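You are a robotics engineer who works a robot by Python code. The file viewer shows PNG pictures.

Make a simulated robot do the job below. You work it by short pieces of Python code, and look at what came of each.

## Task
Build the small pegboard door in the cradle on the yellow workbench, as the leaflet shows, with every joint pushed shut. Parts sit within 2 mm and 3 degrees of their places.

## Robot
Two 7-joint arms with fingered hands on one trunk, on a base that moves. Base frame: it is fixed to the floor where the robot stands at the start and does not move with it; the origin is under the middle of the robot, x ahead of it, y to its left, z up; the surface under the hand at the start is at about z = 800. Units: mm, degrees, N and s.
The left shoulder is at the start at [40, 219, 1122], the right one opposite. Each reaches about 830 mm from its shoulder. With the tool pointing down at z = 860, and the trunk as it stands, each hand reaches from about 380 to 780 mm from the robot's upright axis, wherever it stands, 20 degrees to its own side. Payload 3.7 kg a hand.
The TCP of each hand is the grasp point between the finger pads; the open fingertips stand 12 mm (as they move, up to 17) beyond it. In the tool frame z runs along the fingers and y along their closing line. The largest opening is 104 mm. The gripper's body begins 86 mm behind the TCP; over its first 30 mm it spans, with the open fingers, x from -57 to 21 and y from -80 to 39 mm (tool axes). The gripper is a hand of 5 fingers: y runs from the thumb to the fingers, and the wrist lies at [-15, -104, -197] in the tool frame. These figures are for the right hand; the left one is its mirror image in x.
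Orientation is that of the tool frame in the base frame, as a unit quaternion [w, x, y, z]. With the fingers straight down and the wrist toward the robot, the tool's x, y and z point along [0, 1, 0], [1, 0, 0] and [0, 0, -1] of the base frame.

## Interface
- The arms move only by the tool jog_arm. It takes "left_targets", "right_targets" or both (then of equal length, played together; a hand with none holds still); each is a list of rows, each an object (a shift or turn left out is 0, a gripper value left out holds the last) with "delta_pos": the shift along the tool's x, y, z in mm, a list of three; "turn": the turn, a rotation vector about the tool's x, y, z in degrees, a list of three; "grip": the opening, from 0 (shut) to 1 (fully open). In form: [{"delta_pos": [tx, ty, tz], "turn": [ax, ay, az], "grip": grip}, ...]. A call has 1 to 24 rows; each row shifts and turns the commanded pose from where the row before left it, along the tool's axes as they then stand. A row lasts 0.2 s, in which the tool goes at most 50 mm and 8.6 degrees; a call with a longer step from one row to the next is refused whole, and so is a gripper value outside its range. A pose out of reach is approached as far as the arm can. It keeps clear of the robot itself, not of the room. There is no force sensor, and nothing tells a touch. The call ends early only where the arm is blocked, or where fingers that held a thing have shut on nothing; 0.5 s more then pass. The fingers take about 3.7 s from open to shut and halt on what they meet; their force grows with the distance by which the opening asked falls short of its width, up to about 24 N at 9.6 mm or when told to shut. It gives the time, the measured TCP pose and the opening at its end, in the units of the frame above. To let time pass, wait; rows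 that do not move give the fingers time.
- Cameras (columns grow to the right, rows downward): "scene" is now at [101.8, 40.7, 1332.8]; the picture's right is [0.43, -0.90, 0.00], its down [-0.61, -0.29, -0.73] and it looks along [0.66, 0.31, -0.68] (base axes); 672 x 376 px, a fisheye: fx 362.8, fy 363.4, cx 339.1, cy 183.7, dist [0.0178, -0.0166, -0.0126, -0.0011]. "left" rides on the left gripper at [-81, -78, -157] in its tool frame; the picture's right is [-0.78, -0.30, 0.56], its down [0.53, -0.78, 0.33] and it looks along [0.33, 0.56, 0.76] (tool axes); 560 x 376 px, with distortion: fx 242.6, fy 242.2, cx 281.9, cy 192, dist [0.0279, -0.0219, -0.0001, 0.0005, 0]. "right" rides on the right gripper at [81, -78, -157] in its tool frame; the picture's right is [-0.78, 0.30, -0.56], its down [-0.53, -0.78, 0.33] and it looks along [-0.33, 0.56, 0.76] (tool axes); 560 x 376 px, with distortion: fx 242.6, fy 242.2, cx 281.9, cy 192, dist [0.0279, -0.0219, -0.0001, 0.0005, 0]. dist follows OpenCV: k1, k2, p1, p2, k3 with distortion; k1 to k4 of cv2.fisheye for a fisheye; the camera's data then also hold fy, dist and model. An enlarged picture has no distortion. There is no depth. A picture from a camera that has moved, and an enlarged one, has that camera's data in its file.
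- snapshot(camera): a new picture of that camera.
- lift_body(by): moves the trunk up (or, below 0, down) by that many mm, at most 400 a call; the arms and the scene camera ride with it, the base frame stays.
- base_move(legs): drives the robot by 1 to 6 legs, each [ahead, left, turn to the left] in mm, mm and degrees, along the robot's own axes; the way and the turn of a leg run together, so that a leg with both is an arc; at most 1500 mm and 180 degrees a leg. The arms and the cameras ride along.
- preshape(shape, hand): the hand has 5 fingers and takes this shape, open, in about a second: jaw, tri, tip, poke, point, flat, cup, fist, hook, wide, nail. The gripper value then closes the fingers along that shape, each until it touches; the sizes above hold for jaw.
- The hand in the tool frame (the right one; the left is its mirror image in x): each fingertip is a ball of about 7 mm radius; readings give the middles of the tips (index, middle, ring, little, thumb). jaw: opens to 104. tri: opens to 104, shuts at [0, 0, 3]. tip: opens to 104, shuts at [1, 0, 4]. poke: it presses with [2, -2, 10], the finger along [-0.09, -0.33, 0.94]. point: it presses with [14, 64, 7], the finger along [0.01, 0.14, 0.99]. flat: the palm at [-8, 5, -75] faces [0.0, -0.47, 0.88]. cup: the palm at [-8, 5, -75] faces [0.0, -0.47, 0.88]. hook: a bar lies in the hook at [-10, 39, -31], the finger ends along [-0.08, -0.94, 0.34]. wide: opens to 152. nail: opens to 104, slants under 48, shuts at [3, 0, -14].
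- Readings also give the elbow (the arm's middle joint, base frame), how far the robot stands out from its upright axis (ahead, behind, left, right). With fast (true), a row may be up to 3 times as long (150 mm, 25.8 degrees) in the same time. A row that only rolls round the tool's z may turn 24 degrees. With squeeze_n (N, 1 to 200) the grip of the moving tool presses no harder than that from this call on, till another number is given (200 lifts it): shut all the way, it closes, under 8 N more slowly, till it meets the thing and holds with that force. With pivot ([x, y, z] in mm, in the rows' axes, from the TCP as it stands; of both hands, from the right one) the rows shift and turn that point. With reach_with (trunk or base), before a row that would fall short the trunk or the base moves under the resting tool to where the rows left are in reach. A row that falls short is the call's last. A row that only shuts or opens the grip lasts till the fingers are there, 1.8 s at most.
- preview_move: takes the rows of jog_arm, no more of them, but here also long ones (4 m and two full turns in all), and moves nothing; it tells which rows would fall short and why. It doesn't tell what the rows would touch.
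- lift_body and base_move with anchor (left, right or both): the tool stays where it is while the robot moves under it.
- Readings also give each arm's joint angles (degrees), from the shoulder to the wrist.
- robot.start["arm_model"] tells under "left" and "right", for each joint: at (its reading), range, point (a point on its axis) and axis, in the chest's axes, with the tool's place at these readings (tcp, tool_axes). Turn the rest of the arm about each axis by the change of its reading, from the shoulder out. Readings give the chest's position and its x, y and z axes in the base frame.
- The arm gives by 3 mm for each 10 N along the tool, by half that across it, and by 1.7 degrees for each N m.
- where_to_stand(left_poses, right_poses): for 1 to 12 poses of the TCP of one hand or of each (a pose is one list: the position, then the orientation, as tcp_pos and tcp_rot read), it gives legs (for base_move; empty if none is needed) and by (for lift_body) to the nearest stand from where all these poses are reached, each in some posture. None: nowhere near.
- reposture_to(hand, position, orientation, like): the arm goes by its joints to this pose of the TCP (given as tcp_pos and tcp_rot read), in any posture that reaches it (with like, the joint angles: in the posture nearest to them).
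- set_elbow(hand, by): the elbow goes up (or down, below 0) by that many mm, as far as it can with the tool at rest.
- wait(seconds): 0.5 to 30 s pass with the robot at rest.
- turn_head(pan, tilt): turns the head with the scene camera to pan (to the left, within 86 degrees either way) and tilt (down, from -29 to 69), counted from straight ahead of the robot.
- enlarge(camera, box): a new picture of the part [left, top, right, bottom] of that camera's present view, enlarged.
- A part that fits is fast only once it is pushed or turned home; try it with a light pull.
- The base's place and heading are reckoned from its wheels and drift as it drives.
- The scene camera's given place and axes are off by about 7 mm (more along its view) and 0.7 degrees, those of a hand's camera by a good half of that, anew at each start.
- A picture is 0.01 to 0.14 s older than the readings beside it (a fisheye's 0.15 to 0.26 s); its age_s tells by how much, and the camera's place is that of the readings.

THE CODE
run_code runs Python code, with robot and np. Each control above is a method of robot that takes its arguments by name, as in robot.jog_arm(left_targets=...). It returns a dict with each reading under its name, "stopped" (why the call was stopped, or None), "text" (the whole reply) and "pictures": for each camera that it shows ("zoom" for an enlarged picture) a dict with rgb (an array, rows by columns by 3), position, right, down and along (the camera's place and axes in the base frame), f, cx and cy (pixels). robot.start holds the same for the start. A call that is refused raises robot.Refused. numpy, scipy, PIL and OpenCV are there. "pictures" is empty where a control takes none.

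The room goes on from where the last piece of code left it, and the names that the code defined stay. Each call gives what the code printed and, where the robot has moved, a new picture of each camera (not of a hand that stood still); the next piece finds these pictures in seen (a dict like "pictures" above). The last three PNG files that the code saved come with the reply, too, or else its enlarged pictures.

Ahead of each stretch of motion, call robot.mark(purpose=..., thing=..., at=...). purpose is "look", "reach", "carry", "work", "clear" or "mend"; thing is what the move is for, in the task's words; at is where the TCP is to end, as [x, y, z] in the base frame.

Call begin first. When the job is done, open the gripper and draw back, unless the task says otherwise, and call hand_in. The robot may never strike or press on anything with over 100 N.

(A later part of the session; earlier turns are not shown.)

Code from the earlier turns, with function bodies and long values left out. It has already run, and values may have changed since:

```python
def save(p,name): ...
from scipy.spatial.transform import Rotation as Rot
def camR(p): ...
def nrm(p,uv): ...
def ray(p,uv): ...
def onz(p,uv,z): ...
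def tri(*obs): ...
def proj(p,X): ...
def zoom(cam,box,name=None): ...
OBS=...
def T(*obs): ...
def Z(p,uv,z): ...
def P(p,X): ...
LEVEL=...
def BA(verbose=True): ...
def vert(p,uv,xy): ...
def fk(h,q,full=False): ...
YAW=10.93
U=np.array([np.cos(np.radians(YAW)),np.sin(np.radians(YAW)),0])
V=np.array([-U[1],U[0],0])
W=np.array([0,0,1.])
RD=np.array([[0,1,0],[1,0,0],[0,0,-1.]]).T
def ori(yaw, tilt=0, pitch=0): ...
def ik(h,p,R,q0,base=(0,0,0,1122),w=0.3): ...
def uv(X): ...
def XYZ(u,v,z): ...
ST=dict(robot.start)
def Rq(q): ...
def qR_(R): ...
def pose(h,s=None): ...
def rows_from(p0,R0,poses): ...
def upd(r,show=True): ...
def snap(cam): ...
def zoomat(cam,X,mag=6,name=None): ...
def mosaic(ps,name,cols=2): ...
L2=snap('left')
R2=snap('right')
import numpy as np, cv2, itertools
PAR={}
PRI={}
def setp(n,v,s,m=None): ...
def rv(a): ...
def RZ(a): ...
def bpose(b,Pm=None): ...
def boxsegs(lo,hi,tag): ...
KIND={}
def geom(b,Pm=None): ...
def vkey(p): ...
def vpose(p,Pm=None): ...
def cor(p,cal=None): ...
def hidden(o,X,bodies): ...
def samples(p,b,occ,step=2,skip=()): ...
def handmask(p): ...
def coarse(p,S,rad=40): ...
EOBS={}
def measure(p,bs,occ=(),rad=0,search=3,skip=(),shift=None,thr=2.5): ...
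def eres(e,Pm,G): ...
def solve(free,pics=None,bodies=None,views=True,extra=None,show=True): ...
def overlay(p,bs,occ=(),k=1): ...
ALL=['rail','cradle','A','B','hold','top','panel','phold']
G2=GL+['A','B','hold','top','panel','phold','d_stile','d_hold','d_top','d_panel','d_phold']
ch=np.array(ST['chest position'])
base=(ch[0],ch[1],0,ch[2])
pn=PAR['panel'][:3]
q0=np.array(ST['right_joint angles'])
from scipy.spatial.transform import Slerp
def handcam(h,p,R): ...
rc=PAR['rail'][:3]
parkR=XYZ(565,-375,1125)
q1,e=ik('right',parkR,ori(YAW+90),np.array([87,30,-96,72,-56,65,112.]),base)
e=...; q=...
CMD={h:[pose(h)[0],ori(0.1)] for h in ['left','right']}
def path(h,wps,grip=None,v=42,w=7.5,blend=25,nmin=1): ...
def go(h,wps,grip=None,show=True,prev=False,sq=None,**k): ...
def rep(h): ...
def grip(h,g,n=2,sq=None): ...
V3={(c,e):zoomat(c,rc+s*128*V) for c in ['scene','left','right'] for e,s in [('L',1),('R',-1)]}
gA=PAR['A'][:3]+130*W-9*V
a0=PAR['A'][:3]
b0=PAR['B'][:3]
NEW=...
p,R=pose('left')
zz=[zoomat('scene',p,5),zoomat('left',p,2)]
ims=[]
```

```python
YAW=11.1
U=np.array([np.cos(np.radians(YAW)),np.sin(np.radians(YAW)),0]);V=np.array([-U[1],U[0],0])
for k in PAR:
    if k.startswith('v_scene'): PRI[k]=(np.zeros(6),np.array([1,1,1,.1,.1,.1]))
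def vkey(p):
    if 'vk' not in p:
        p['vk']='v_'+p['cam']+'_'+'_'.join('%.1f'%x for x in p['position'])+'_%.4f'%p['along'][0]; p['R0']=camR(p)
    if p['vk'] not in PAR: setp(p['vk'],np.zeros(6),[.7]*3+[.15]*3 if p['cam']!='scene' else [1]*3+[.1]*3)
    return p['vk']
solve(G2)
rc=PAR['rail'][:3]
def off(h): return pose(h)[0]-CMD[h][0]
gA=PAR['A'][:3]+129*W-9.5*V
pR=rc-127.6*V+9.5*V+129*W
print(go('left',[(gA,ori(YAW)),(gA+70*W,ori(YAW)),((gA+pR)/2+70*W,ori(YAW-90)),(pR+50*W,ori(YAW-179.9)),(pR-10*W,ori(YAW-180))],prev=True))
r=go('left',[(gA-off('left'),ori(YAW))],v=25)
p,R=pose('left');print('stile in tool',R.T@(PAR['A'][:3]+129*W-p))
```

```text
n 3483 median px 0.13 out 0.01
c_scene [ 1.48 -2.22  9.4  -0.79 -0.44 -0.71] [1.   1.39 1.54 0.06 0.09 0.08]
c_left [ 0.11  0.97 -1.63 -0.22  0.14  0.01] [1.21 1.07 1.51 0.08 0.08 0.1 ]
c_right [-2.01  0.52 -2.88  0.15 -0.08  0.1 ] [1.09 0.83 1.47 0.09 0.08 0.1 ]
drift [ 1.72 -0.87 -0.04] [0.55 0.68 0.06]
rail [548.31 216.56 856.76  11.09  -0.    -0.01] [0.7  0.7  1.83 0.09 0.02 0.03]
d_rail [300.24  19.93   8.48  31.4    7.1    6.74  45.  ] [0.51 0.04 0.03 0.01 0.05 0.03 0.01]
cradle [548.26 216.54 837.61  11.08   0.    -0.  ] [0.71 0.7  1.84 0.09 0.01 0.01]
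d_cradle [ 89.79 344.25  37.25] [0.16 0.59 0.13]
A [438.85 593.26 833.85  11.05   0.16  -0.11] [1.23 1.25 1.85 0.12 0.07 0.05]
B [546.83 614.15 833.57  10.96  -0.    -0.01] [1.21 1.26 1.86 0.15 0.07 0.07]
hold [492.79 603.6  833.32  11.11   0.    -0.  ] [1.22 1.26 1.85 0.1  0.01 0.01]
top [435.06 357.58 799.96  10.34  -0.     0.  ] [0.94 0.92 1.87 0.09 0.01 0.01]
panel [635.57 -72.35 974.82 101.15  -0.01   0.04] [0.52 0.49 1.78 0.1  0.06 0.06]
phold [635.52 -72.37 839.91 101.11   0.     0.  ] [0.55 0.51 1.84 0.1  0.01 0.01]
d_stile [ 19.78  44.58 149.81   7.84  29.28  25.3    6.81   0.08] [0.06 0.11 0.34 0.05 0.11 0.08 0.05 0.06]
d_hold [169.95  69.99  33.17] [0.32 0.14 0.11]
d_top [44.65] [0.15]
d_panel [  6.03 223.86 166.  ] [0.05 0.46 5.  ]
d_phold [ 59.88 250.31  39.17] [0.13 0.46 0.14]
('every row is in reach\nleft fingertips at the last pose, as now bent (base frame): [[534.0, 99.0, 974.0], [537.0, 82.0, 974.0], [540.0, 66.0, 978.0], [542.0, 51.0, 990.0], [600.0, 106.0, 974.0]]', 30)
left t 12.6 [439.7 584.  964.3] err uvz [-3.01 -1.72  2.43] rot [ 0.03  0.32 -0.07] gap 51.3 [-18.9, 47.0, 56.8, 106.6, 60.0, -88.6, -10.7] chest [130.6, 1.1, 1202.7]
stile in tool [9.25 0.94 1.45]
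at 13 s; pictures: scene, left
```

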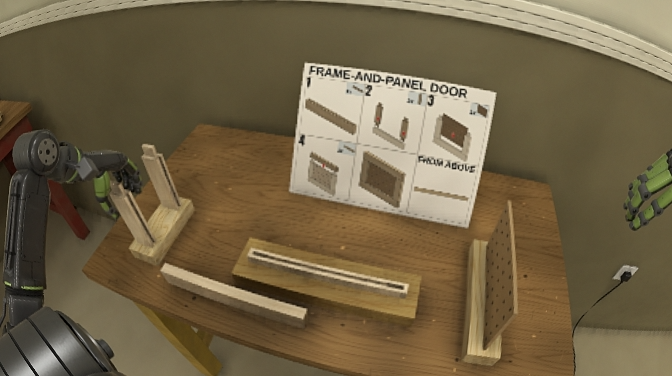

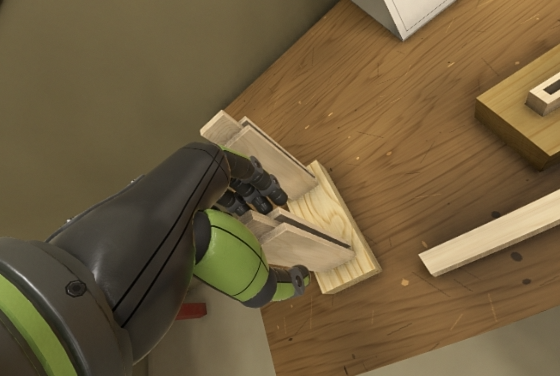

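```python
r=grip('left',0.0,2)
def newbody(n,kind,t,R,s=(8,8,8,4,4,4)):
    KIND[n]=kind; yaw=np.degrees(np.arctan2(R[1,0],R[0,0])); 
    for _ in range(4): a=np.degrees(Rot.from_matrix(RZ(yaw).T@R).as_rotvec()); yaw+=a[2]
    setp(n,list(t)+[yaw,a[0],a[1]],s)
def fit(jobs,free,occ,rad=25,show=True):
    # jobs: (pic, static bodies, moving bodies)
    pics=[j[0] for j in jobs]; stat={b for j in jobs for b in j[1]}
    for p,s,m in jobs:
        if s: measure(p,s,occ,rad=20,search=4)
    solve([],pics,stat,show=False)
    for p,s,m in jobs:
        if s: measure(p,s,occ,search=2.5)
        for b in m: measure(p,[b],occ,rad=rad,search=7)
    for sr in [5,3,2.5]:
        solve(free,pics,show=False)
        for p,s,m in jobs:
            if m: measure(p,m,occ,search=sr)
            if s: measure(p,s,occ,search=2.5)
    solve(free,pics,show=show)
def showjobs(jobs,occ,name='a.png',idx=None,cols=2): mosaic([overlay(j[0],j[1]+j[2],occ) for i,j in enumerate(jobs) if idx is None or i in idx],name,cols)
newbody('A1','stile',*bpose('A'));a0=PAR['A'][:3]
occ=['A1','B','hold','top']
jobs=[(zoomat('left',a0+60*W,3),['hold','B'],['A1']),(zoomat('right',a0+55*U+80*W),['hold','B'],['A1']),(zoomat('scene',a0+70*W,4),['hold','B'],['A1'])]
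fit(jobs,['A1'],occ);print(PAR['A']);showjobs(jobs,occ)
```

```text
None
left t 14.7 [440.  583.8 964.5] err uvz [-2.75 -1.97  2.63] rot [-0.06  0.25 -0.23] gap 12.3 [-18.9, 47.0, 56.8, 106.6, 60.2, -88.6, -10.9] chest [130.9, 1.1, 1202.7]
[[-3.2, 12.0, 4.4], [10.6, 12.4, 4.4], [28.0, 10.8, 0.9], [42.5, 8.0, -12.1], [0.0, -16.9, 3.3]]
n 324 median px 0.19 out 0.02
A1 [438.56 593.42 833.64  13.36  -0.12  -1.53] [0.11 0.24 0.33 0.17 0.12 0.07]
[438.85 593.26 833.85  11.05   0.16  -0.11]
at 15 s; pictures: scene, left, a.png
```

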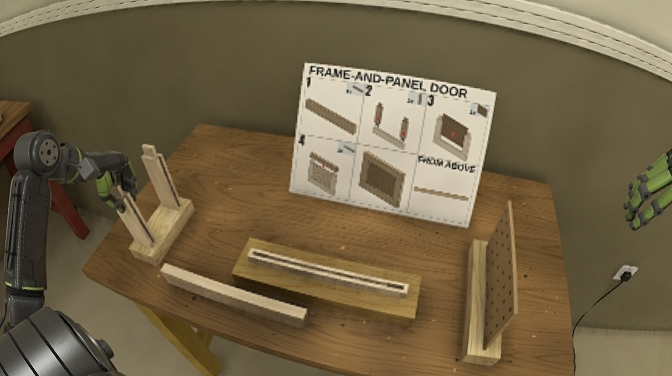

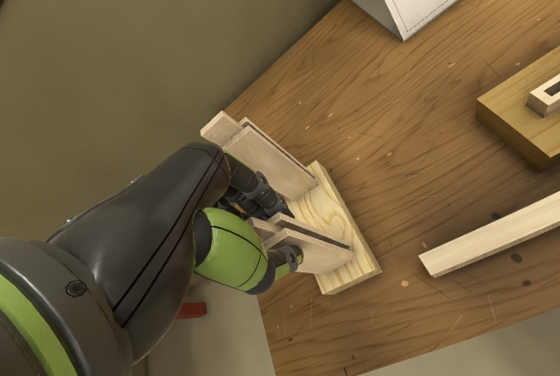

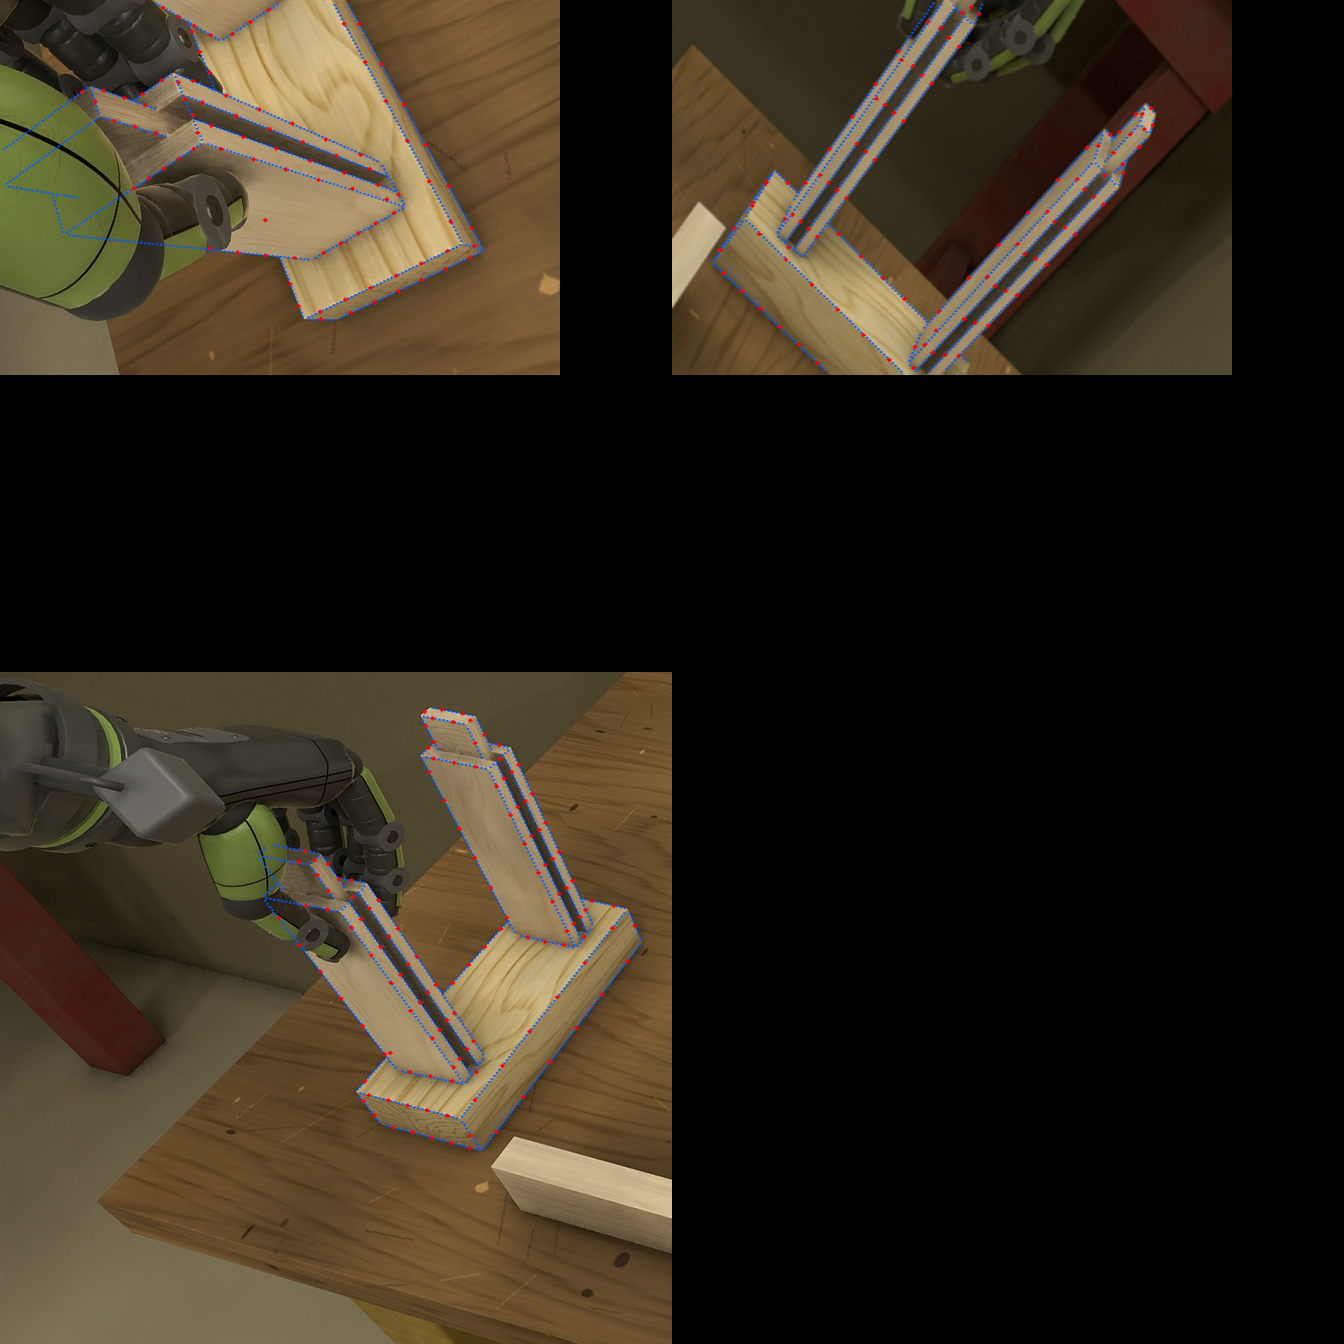

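```python
robot.mark(purpose='carry',thing='first stile',at=[float(x) for x in pR])
p0=CMD['left'][0].copy();pb,Rb=pose('left')
r=go('left',[(p0+2.5*U+8*W,ori(YAW-1),8),(p0+2.5*U+30*W,ori(YAW-1),12),(p0+2.5*U+65*W,ori(YAW-1),25)],blend=10)
def moved(b,n,pb,Rb,h='left'):
    t,R=bpose(b);p,Rh=pose(h);newbody(n,KIND[b],p+Rh@Rb.T@(t-pb),Rh@Rb.T@R)
def inhand(b,h='left'):
    t,R=bpose(b);p,Rh=pose(h);print('in hand',Rh.T@(t-p),np.degrees(Rot.from_matrix(Rh.T@R@RD).as_rotvec()),ST[h+'_fingertips'])
moved('A1','A2',pb,Rb);inhand('A2')
occ=['A2','B','hold','top'];a1=PAR['A2'][:3]
jobs=[(zoomat('left',a1+50*W,3),['hold','B'],['A2']),(zoomat('right',a1+30*U+40*W,5),['hold','B'],['A2']),(zoomat('scene',a1+40*W,4),['hold','B'],['A2'])]
fit(jobs,['A2'],occ);inhand('A2');showjobs(jobs,occ)
```

```text
left t 16.3 [ 442.2  584.7 1029.4] err uvz [-2.92 -1.51  2.53] rot [ 0.02  0.16 -0.28] gap 11.4 [-16.2, 54.8, 60.4, 106.0, 65.1, -96.1, -7.7] chest [130.8, 1.3, 1202.7]
in hand [  9.85   0.97 130.85] [-1.78 -0.04 -2.48] [[-6.0, 12.3, 4.7], [9.8, 11.4, 4.4], [27.3, 9.1, 0.8], [42.5, 8.0, -12.1], [-1.4, -16.7, 3.1]]
n 346 median px 0.20 out 0.03
A2 [439.03 592.14 896.19  16.27  -0.68  -0.69] [0.1  0.21 0.31 0.17 0.09 0.07]
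in hand [  7.84  -1.48 133.22] [-0.88 -0.66 -6.45] [[-6.0, 12.3, 4.7], [9.8, 11.4, 4.4], [27.3, 9.1, 0.8], [42.5, 8.0, -12.1], [-1.4, -16.7, 3.1]]
at 16 s; pictures: scene, left, a.png
```

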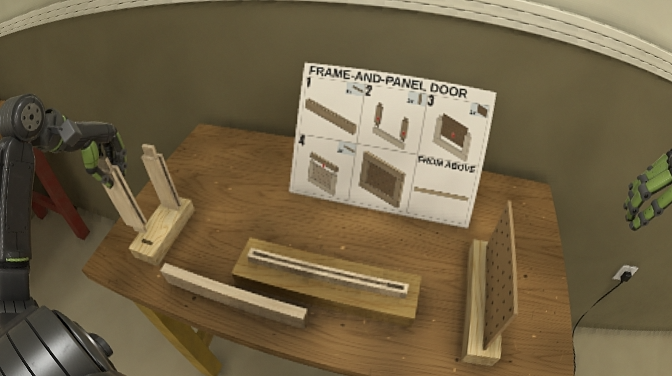

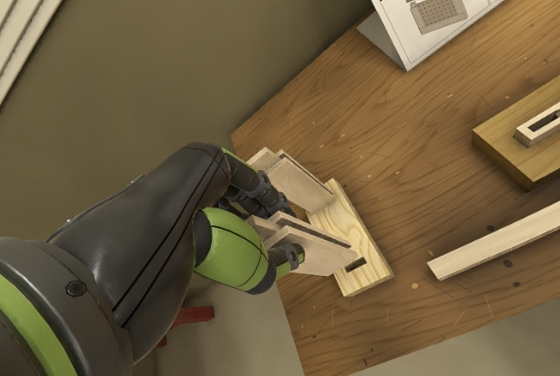

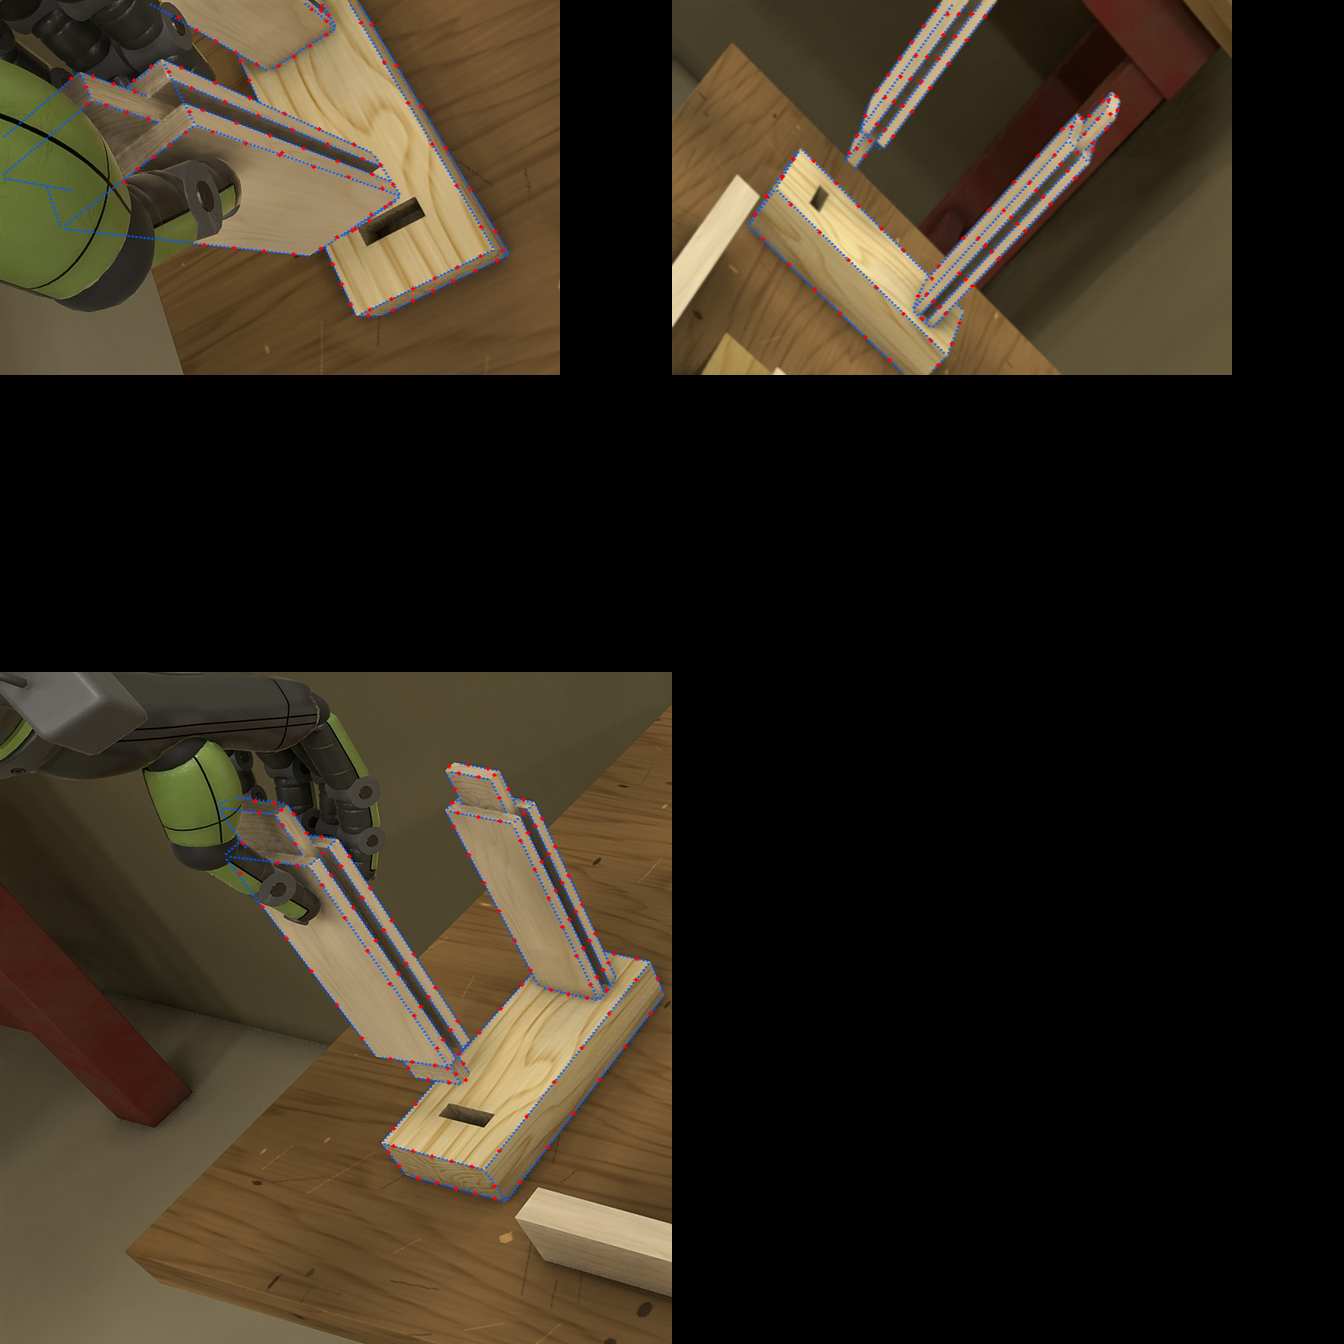

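```python
def want(b,t2,R2_,h='left'):
    # commanded pose that brings body b to (t2,R2_)
    t,R=bpose(b);p,Rh=pose(h);D=R2_@R.T; return CMD[h][0]+(t2+D@(p-t)-p),D@CMD[h][1]
L_=PAR['d_rail'][0]; sv=L_/2-22.4
seatR=rc-sv*V; seatL=rc+sv*V
pT,RT=want('A2',seatR+34*W,RZ(YAW-180))
p0=CMD['left'][0]
wps=[(p0*.5+pT*.5+25*W+10*U,ori(YAW-90)),(pT+22*W,RT),(pT,RT,15)]
tx=go('left',wps+[(pT-40*W,RT)],prev=True);print(tx)
if 'every row' in tx[0]:
    pb,Rb=pose('left');r=go('left',wps)
    moved('A2','A3',pb,Rb);print(PAR['A3'])
```

```text
('every row is in reach\nleft fingertips at the last pose, as now bent (base frame): [[555.0, 106.0, 979.0], [558.0, 90.0, 979.0], [561.0, 73.0, 982.0], [563.0, 59.0, 995.0], [585.0, 104.0, 980.0]]', 29)
left t 23.6 [ 566.1   99.9 1023.4] err uvz [-5.37 -1.3   2.08] rot [ 0.31  0.41 -0.15] gap 11.3 [92.7, 21.3, -89.9, 73.6, 124.5, -110.0, -116.6] chest [132.2, -1.2, 1198.9]
[ 569.01   91.49  890.24 -168.76   -0.34   -0.57]
at 24 s; pictures: scene, left
```

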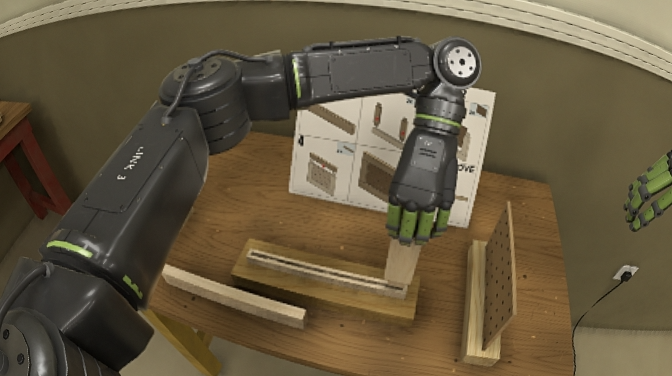

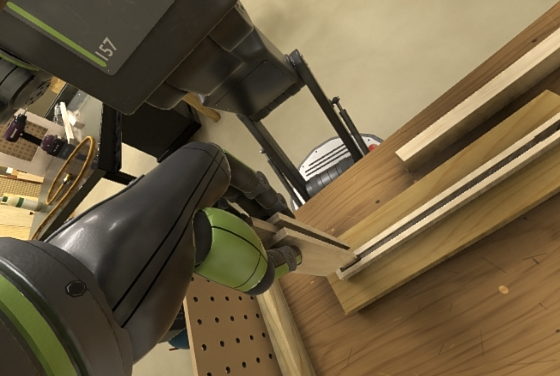

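```python
RC=['rail','cradle']
def look_stile(b,seat,occ,rad=20,cams=('left','right','scene')):
    a1=PAR[b][:3]; jobs=[]
    for c in cams:
        jobs+=[(zoomat(c,seat+15*W),RC,[b]),(zoomat(c,a1+100*W,4 if c=='left' else 6),RC,[b])]
    jobs+=[(zoomat('scene',2*rc-seat),RC,[])]
    fit(jobs,[b],occ,rad=rad)
    t,R=bpose(b); tip=t-25.3*R[:,2]
    print('tip-seat uvz',uv(tip-seat),'shoulder',uv(t-seat),'top lean',uv(R[:,2]*150)[:2],'yaw',(PAR[b][3]-PAR['rail'][3]+90)%180-90); inhand(b)
    return jobs
occ=RC+['A3','top','panel']
jobs=look_stile('A3',seatR,occ);showjobs(jobs,occ,idx=(0,2,4,5))
```

```text
n 574 median px 0.27 out 0.04
A3 [ 571.42   89.13  893.67 -171.17    0.14   -0.6 ] [0.05 0.08 0.1  0.1  0.05 0.06]
tip-seat uvz [-2.12 -1.82 11.61] shoulder [-1.85 -1.77 36.9 ] top lean [1.58 0.31] yaw -2.2588344571782386
in hand [ 10.41  -3.7  129.82] [-0.89 -0.18 -4.05] [[-4.3, 11.8, 4.2], [10.3, 9.9, 3.5], [28.4, 10.5, 0.1], [42.5, 8.0, -12.1], [1.6, -16.6, 1.9]]
at 24 s; pictures: a.png
```

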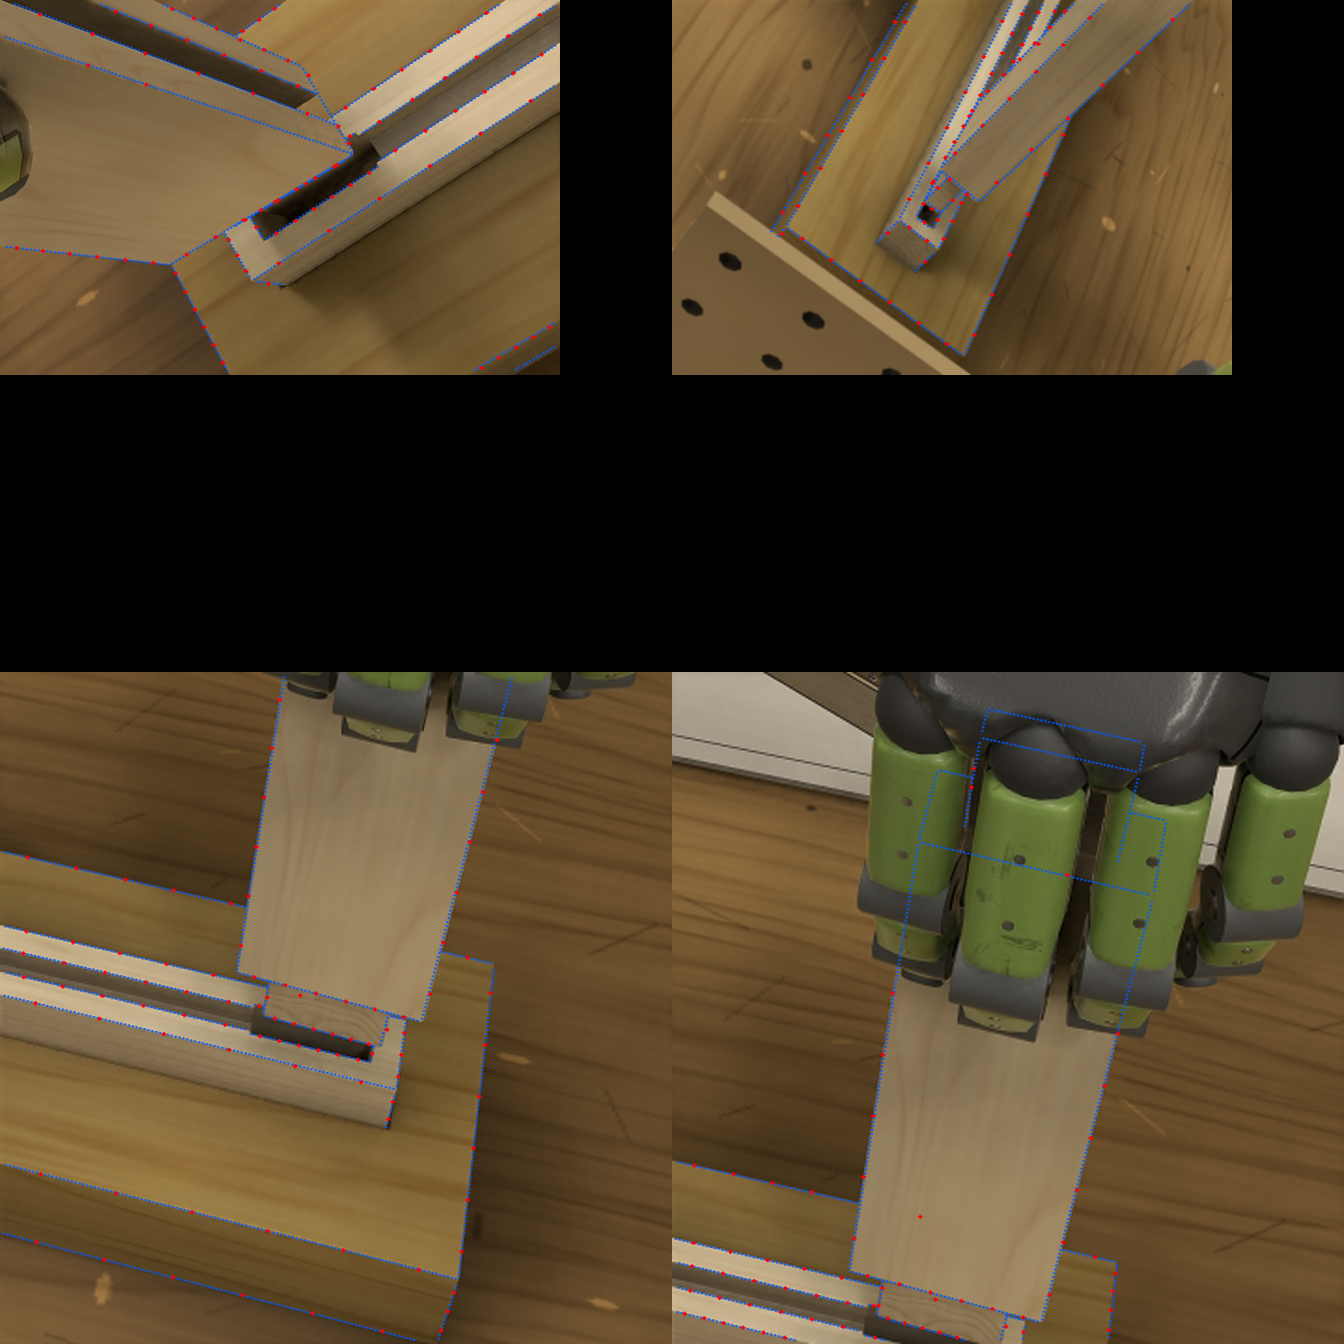

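```python
def incam(b,p): o,Rc=vpose(p);t,R=bpose(b);return Rc.T@(t-o),np.degrees(Rot.from_matrix(Rc.T@R).as_rotvec())
for (i,b),e in EOBS.items():
    if b in('A1','A2','A3') and e[0]['cam']=='left': print(b,incam(b,e[0]),PAR[vkey(e[0])])
solve(G2+['A1','A2','A3'])
for j in jobs: print(j[0]['cam'],PAR[vkey(j[0])],[(b,round(float(np.median(np.abs(eres(EOBS[(id(j[0]),b)],PAR,{})))),2)) for b in j[1]+j[2] if len(EOBS[(id(j[0]),b)][2])])
rc=PAR['rail'][:3];t,R=bpose('rail')
for k in LEVEL[0]: print(k,R.T@(np.mean([Z(p,x,rc[2]) for p,x in OBS[k]],0)-t))
z=zoomat('scene',seatR+8*W,12,'a.png')
```

```text
A1 (array([ 65.73,  80.37, 295.59]), array([  69.72, -122.91,   -0.29])) [ 0.29  0.   -0.12  0.05  0.06 -0.06]
A2 (array([ 68.87,  81.2 , 294.92]), array([  64.96, -124.32,    1.4 ])) [ 1.69  1.55  0.87 -0.05 -0.08  0.02]
A3 (array([ 66.2 ,  81.85, 293.72]), array([  67.95, -123.19,    0.76])) [-1.22  1.21 -0.19 -0.12  0.06 -0.07]
A3 (array([ 66.2 ,  81.85, 293.72]), array([  67.95, -123.19,    0.76])) [-1.22  1.21 -0.19 -0.12  0.06 -0.07]
n 4727 median px 0.15 out 0.02
c_scene [ 1.36 -2.63  8.95 -0.8  -0.45 -0.68] [0.67 1.26 1.27 0.05 0.06 0.06]
c_left [-0.19  1.86 -1.55 -0.22  0.14  0.01] [0.98 0.67 1.29 0.06 0.06 0.07]
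c_right [-2.13  0.28 -3.    0.12 -0.13  0.12] [0.98 0.73 1.32 0.07 0.06 0.07]
drift [ 1.24 -0.78 -0.05] [0.49 0.62 0.06]
rail [548.   217.15 856.28  11.07  -0.    -0.01] [0.36 0.36 1.63 0.06 0.02 0.03]
d_rail [300.6   19.95   8.51  31.4    7.11   6.75  45.  ] [0.32 0.03 0.03 0.01 0.05 0.03 0.01]
cradle [547.95 217.14 837.12  11.06   0.     0.  ] [0.36 0.36 1.64 0.06 0.01 0.01]
d_cradle [ 89.92 344.64  37.26] [0.1  0.37 0.12]
A [438.5  594.31 833.59  10.92   0.11  -0.08] [0.62 0.65 1.65 0.09 0.06 0.04]
B [546.62 615.26 833.34  10.86  -0.04   0.04] [0.63 0.65 1.65 0.11 0.06 0.05]
hold [492.52 604.73 832.84  11.09   0.    -0.  ] [0.63 0.65 1.64 0.07 0.01 0.01]
top [434.64 358.37 799.46  10.32  -0.     0.  ] [0.45 0.46 1.65 0.06 0.01 0.01]
panel [635.24 -72.12 974.46 101.14  -0.01   0.03] [0.43 0.39 1.62 0.07 0.06 0.06]
phold [635.18 -72.1  839.41 101.1    0.     0.  ] [0.45 0.4  1.64 0.07 0.01 0.01]
d_stile [ 19.86  44.75 149.74   7.8   29.53  25.26   6.79   0.06] [0.04 0.07 0.22 0.04 0.09 0.06 0.04 0.05]
d_hold [170.19  70.11  33.17] [0.21 0.1  0.09]
d_top [44.71] [0.13]
d_panel [  6.04 224.06 166.  ] [0.05 0.35 5.  ]
d_phold [ 59.94 250.54  39.22] [0.1  0.32 0.13]
A1 [438.22 594.48 833.4   13.28  -0.18  -1.49] [0.63 0.68 1.67 0.18 0.13 0.08]
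A2 [438.72 593.24 895.88  16.18  -0.74  -0.64] [0.63 0.65 1.66 0.18 0.1  0.08]
A3 [ 571.12   89.5   893.24 -171.28    0.09   -0.63] [0.33 0.33 1.63 0.12 0.06 0.07]
left [-0.28  0.34 -0.25 -0.05  0.04 -0.06] [('rail', 0.22), ('cradle', 0.24), ('A3', 0.3)]
left [-0.28  0.34 -0.25 -0.05  0.04 -0.06] [('rail', 0.21), ('cradle', 0.25), ('A3', 0.26)]
right [ 0.5   0.15  0.02 -0.17 -0.2  -0.01] [('rail', 0.19), ('cradle', 0.34), ('A3', 0.59)]
right [ 0.5   0.15  0.02 -0.17 -0.2  -0.01] [('rail', 0.3), ('cradle', 0.27), ('A3', 0.47)]
scene [ 0.64 -2.29 -1.56  0.1  -0.07 -0.02] [('rail', 0.26), ('cradle', 0.16), ('A3', 0.37)]
scene [ 0.64 -2.29 -1.56  0.1  -0.07 -0.02] [('rail', 0.05), ('cradle', 0.47), ('A3', 0.47)]
scene [ 0.64 -2.29 -1.56  0.1  -0.07 -0.02] [('rail', 0.09), ('cradle', 0.18)]
LN [ -9.93 149.98   0.01]
LF [  9.6  150.01   0.01]
RN [  -9.96 -150.35   -0.01]
RF [   9.51 -150.29   -0.01]
mLon [ -4.19 143.04   0.01]
mLof [  4.06 142.87   0.01]
mLin [ -3.99 112.51   0.01]
mLif [  4.33 112.68   0.01]
mRon [  -4.08 -143.21   -0.01]
mRof [   4.17 -143.23   -0.01]
mRin [  -4.28 -112.51   -0.01]
mRif [   4.1  -112.7    -0.01]
at 24 s; pictures: a.png
```

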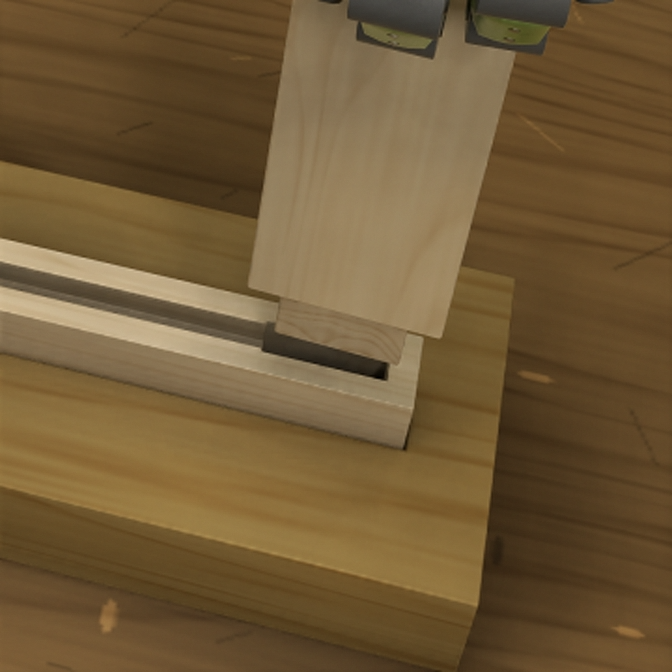

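```python
PAR['d_rail'][3]=30.6;PRI['d_rail'][0][3]=30.6
sv=127.9;seatR=rc-sv*V; seatL=rc+sv*V
upd(robot.wait(seconds=0.5),False);rep('left')
newbody('A4','stile',*bpose('A3'));occ=RC+['A4','top','panel']
jobs=look_stile('A4',seatR,occ)
def resid(jobs):
    for j in jobs: print(j[0]['cam'],PAR[vkey(j[0])],[(b,round(float(np.median(np.abs(eres(EOBS[(id(j[0]),b)],PAR,{})))),2)) for b in j[1]+j[2] if len(EOBS[(id(j[0]),b)][2])])
resid(jobs)
for i in (0,2,4):
    e=EOBS[(id(jobs[i][0]),'A4')];r_=eres(e,PAR,{});print({n:round(float(np.median(r_[np.array(e[2])==n])),1) for n in dict.fromkeys(e[2])})
mosaic([overlay(jobs[2][0],RC+['A4'],occ,k=3)[200:900,500:1300],overlay(jobs[4][0],RC+['A4'],occ,k=3)[700:1400,600:1400]],'a.png')
```

```text
left t 24.1 [ 567.8   99.9 1023.1] err uvz [-3.71 -1.63  1.78] rot [0.29 0.25 0.02] gap 11.3 [92.6, 21.3, -89.8, 73.5, 124.4, -110.1, -116.7] chest [132.3, -1.0, 1199.3]
n 578 median px 0.21 out 0.03
A4 [ 571.18   89.29  892.79 -171.26    0.16   -0.7 ] [0.05 0.07 0.09 0.09 0.05 0.05]
tip-seat uvz [-2.18 -2.08 11.21] shoulder [-1.87 -2.02 36.51] top lean [1.85 0.35] yaw -2.3246611913367587
in hand [ 10.07  -1.38 130.39] [-1.16 -0.17 -3.8 ] [[-4.3, 11.8, 4.2], [10.3, 9.9, 3.5], [28.4, 10.5, 0.1], [42.5, 8.0, -12.1], [1.6, -16.6, 1.9]]
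left [ 0.54  0.26 -1.05 -0.01 -0.06 -0.  ] [('rail', 0.24), ('cradle', 0.14), ('A4', 0.28)]
left [ 0.54  0.26 -1.05 -0.01 -0.06 -0.  ] [('rail', 0.14), ('cradle', 0.06), ('A4', 0.2)]
right [-0.53  0.02  0.55 -0.09 -0.01  0.01] [('rail', 0.18), ('cradle', 0.15), ('A4', 0.39)]
right [-0.53  0.02  0.55 -0.09 -0.01  0.01] [('rail', 0.25), ('cradle', 0.14), ('A4', 0.36)]
scene [ 0.53 -0.14  1.32 -0.05 -0.01  0.03] [('rail', 0.1), ('cradle', 0.12), ('A4', 0.42)]
scene [ 0.53 -0.14  1.32 -0.05 -0.01  0.03] [('rail', 0.23), ('cradle', 0.32), ('A4', 0.39)]
scene [ 0.53 -0.14  1.32 -0.05 -0.01  0.03] [('rail', 0.06), ('cradle', 0.06)]
{'bx00': 0.9, 'by00': -0.3, 'bz00': 0.2, 'bz01': 0.3, 'bz10': -0.3, 'uy00': -0.1, 'g-1': -0.3, 'g1': 0.0}
{'bx10': 0.4, 'by10': 0.2, 'bz01': -0.3, 'bz10': -0.2, 'bz11': 0.9, 'ux10': 0.0, 'uy10': -0.4, 'uz01': 0.2, 'uz11': 0.8}
{'by10': 0.2, 'bz10': -0.7, 'bz11': 1.0, 'uy10': 0.1, 'uz10': 0.6, 'uz11': 1.7}
at 24 s; pictures: scene, a.png
```

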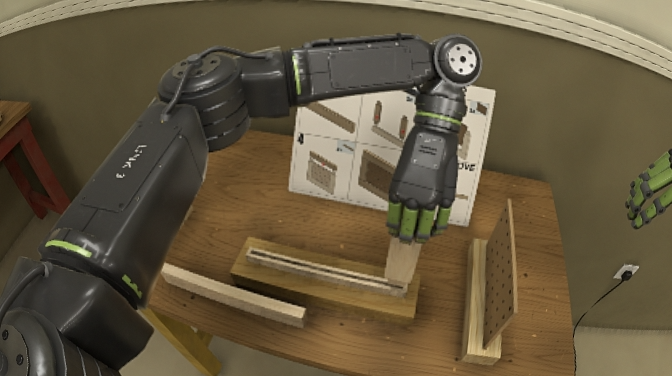

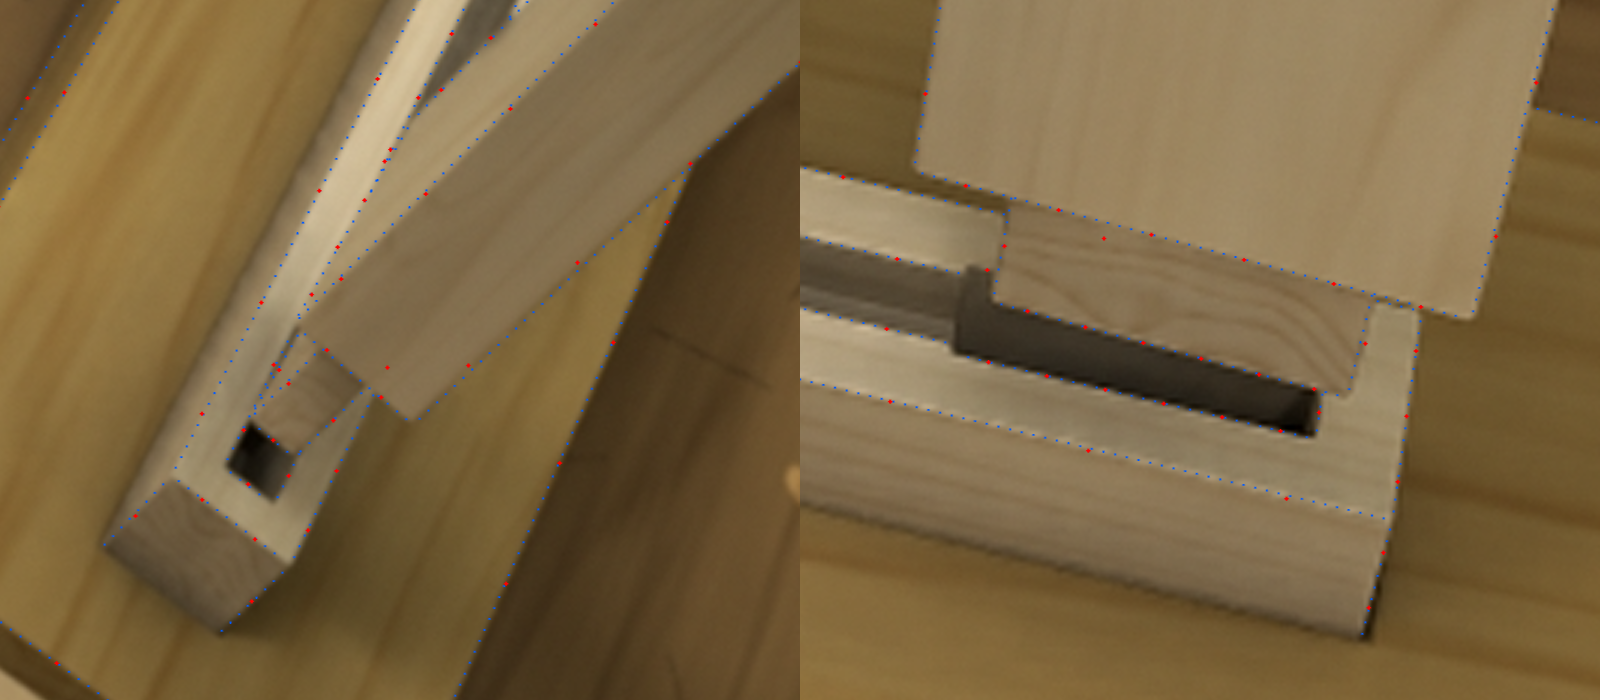

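```python
cnt=[10]
def step_stile(b,seat,t2,R2_,others,v=6,rad=15):
    pb,Rb=pose('left'); pT,RT=want(b,t2,R2_); go('left',[(pT,RT)],v=v,show=False); upd(robot.wait(seconds=0.5),False); rep('left')
    cnt[0]+=1; n=b[0]+str(cnt[0]); moved(b,n,pb,Rb); occ=RC+[n]+others
    jobs=look_stile(n,seat,occ,rad=rad); showjobs(jobs,occ,idx=(0,2,4),cols=3); return n,jobs
cur,jobs=step_stile('A4',seatR,seatR+27.5*W+0.15*V,RZ(YAW-180),['top','panel'])
```

```text
left t 25.6 [ 565.7  103.2 1014. ] err uvz [-4.95  0.27  1.68] rot [ 0.18  0.31 -0.22] gap 11.3 [93.7, 22.5, -93.7, 75.2, 125.6, -105.8, -116.4] chest [135.7, -2.4, 1201.5]
n 575 median px 0.17 out 0.03
A11 [ 572.21   92.93  883.71 -169.42   -0.1     0.12] [0.04 0.07 0.09 0.09 0.05 0.05]
tip-seat uvz [-0.1   1.39  2.13] shoulder [-0.15  1.35 27.43] top lean [-0.31 -0.26] yaw -0.4881287891382442
in hand [ 10.46  -2.65 130.41] [-1.   -0.37 -3.52] [[-4.3, 11.8, 4.2], [10.3, 9.9, 3.5], [26.5, 10.6, 1.3], [42.5, 8.0, -12.1], [1.6, -16.6, 1.9]]
at 26 s; pictures: scene, left
```

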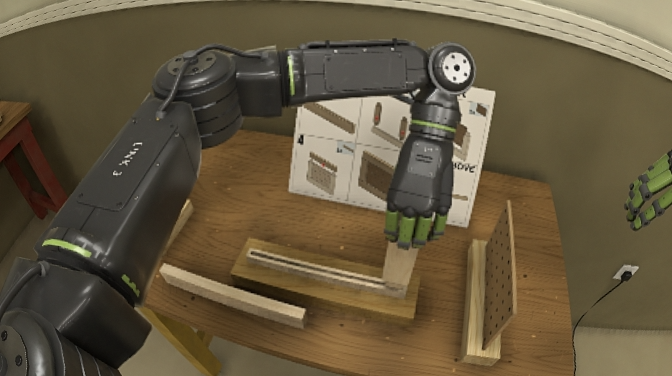

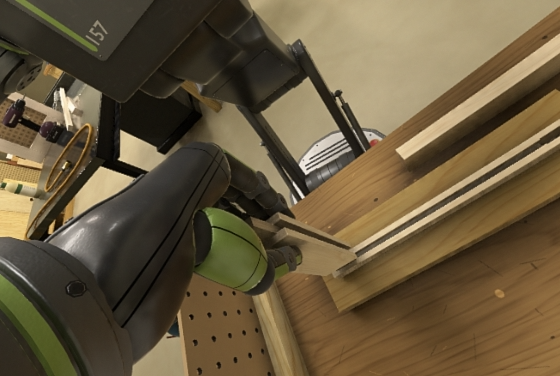

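```python
def crop(p,X,w=240,h=240,k=2,im=None):
    c=P(p,X)[0];im=p['rgb'] if im is None else im;H,Wd=im.shape[:2];x=int(np.clip(c[0]-w/2,0,Wd-w));y=int(np.clip(c[1]-h/2,0,H-h))
    return cv2.resize(im[y:y+h,x:x+w].astype(np.uint8),None,fx=k,fy=k,interpolation=cv2.INTER_CUBIC)
def relook(b,seat,others,pb,Rb,rad=15):
    cnt[0]+=1; n=b[0]+str(cnt[0]); moved(b,n,pb,Rb); occ=RC+[n]+others
    jobs=look_stile(n,seat,occ,rad=rad); mosaic([crop(jobs[i][0],seat+10*W,im=overlay(jobs[i][0],[n],occ)) for i in (0,2,4)],'a.png',3); return n,jobs
def step_stile(b,seat,t2,R2_,others,v=6,rad=15):
    pb,Rb=pose('left'); pT,RT=want(b,t2,R2_); go('left',[(pT,RT)],v=v,show=False); upd(robot.wait(seconds=0.5),False); rep('left')
    return relook(b,seat,others,pb,Rb,rad)
cur,jobs=step_stile(cur,seatR,seatR+26.0*W+0.15*V,RZ(YAW-180),['top','panel'])
```

```text
left t 26.8 [ 568.1  101.5 1012.9] err uvz [-3.24 -0.84  2.02] rot [-0.14  0.17 -0.27] gap 10.7 [93.5, 22.8, -93.6, 75.2, 125.5, -105.4, -116.3] chest [135.8, -2.4, 1201.5]
n 543 median px 0.22 out 0.06
A12 [ 573.51   91.88  882.61 -170.58    0.43    0.14] [0.05 0.08 0.1  0.1  0.06 0.05]
tip-seat uvz [ 0.98 -0.12  1.03] shoulder [ 0.92  0.07 26.33] top lean [-0.34  1.15] yaw -1.6495888060792083
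in hand [  8.77  -1.43 130.46] [-1.02 -0.23 -1.88] [[-8.1, 11.0, 4.2], [10.3, 9.9, 3.5], [28.0, 9.9, -0.3], [42.5, 8.0, -12.1], [0.8, -17.5, 3.2]]
at 27 s; pictures: scene, a.png
```

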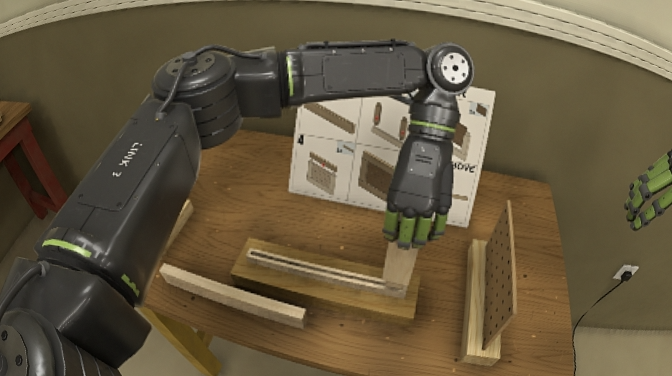

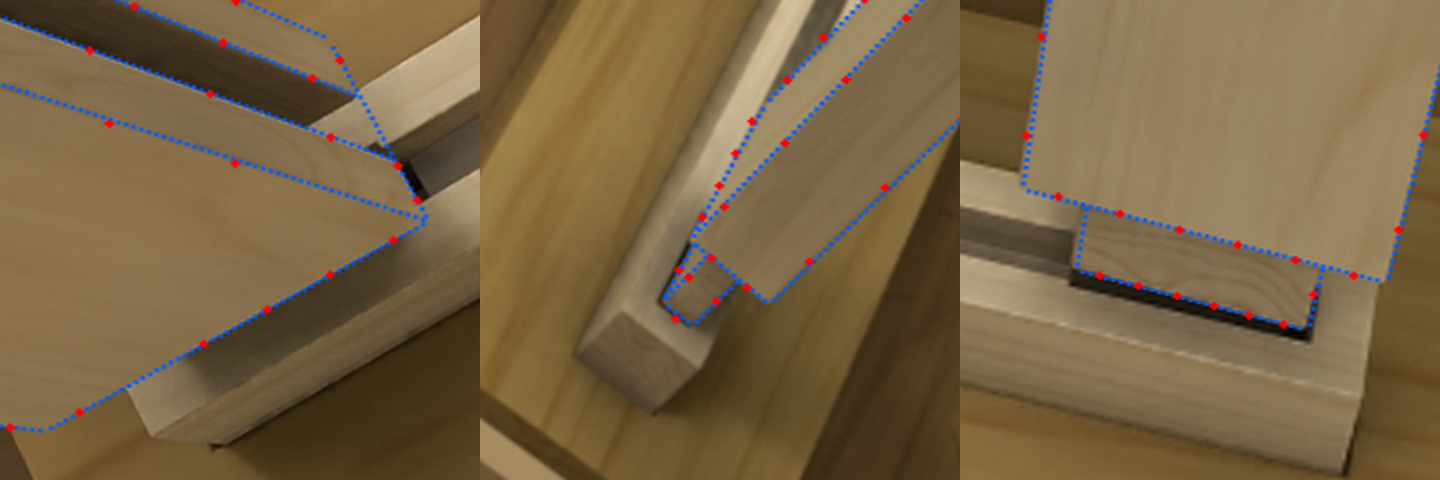

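```python
pb,Rb=pose('left'); pT,RT=want(cur,seatR+26.0*W+0.15*V,RZ(YAW-180))
go('left',[(pT,RT,0.7),(pT-4.5*W,RT,1.5)],blend=0,show=False); upd(robot.wait(seconds=0.5),False); rep('left')
cur,jobs=relook(cur,seatR,['top','panel'],pb,Rb)
```

```text
left t 28.7 [ 567.2  100.9 1008.1] err uvz [-3.33 -0.24  1.97] rot [ 0.16  0.19 -0.47] gap 10.3 [93.0, 22.3, -93.7, 74.8, 125.4, -104.9, -114.9] chest [135.8, -2.4, 1201.5]
n 527 median px 0.21 out 0.04
A13 [ 572.7    91.34  877.46 -168.64   -0.59   -0.21] [0.05 0.07 0.11 0.1  0.05 0.06]
tip-seat uvz [-0.08 -0.05 -4.12] shoulder [ 0.02 -0.31 21.18] top lean [ 0.56 -1.55] yaw 0.29424445392191956
in hand [ 10.5   -1.69 130.68] [-1.21 -0.53 -2.35] [[-7.6, 11.2, 4.4], [10.3, 9.9, 3.5], [28.0, 9.9, -0.3], [42.5, 8.0, -12.1], [0.8, -17.5, 3.2]]
at 29 s; pictures: scene, left, a.png
```

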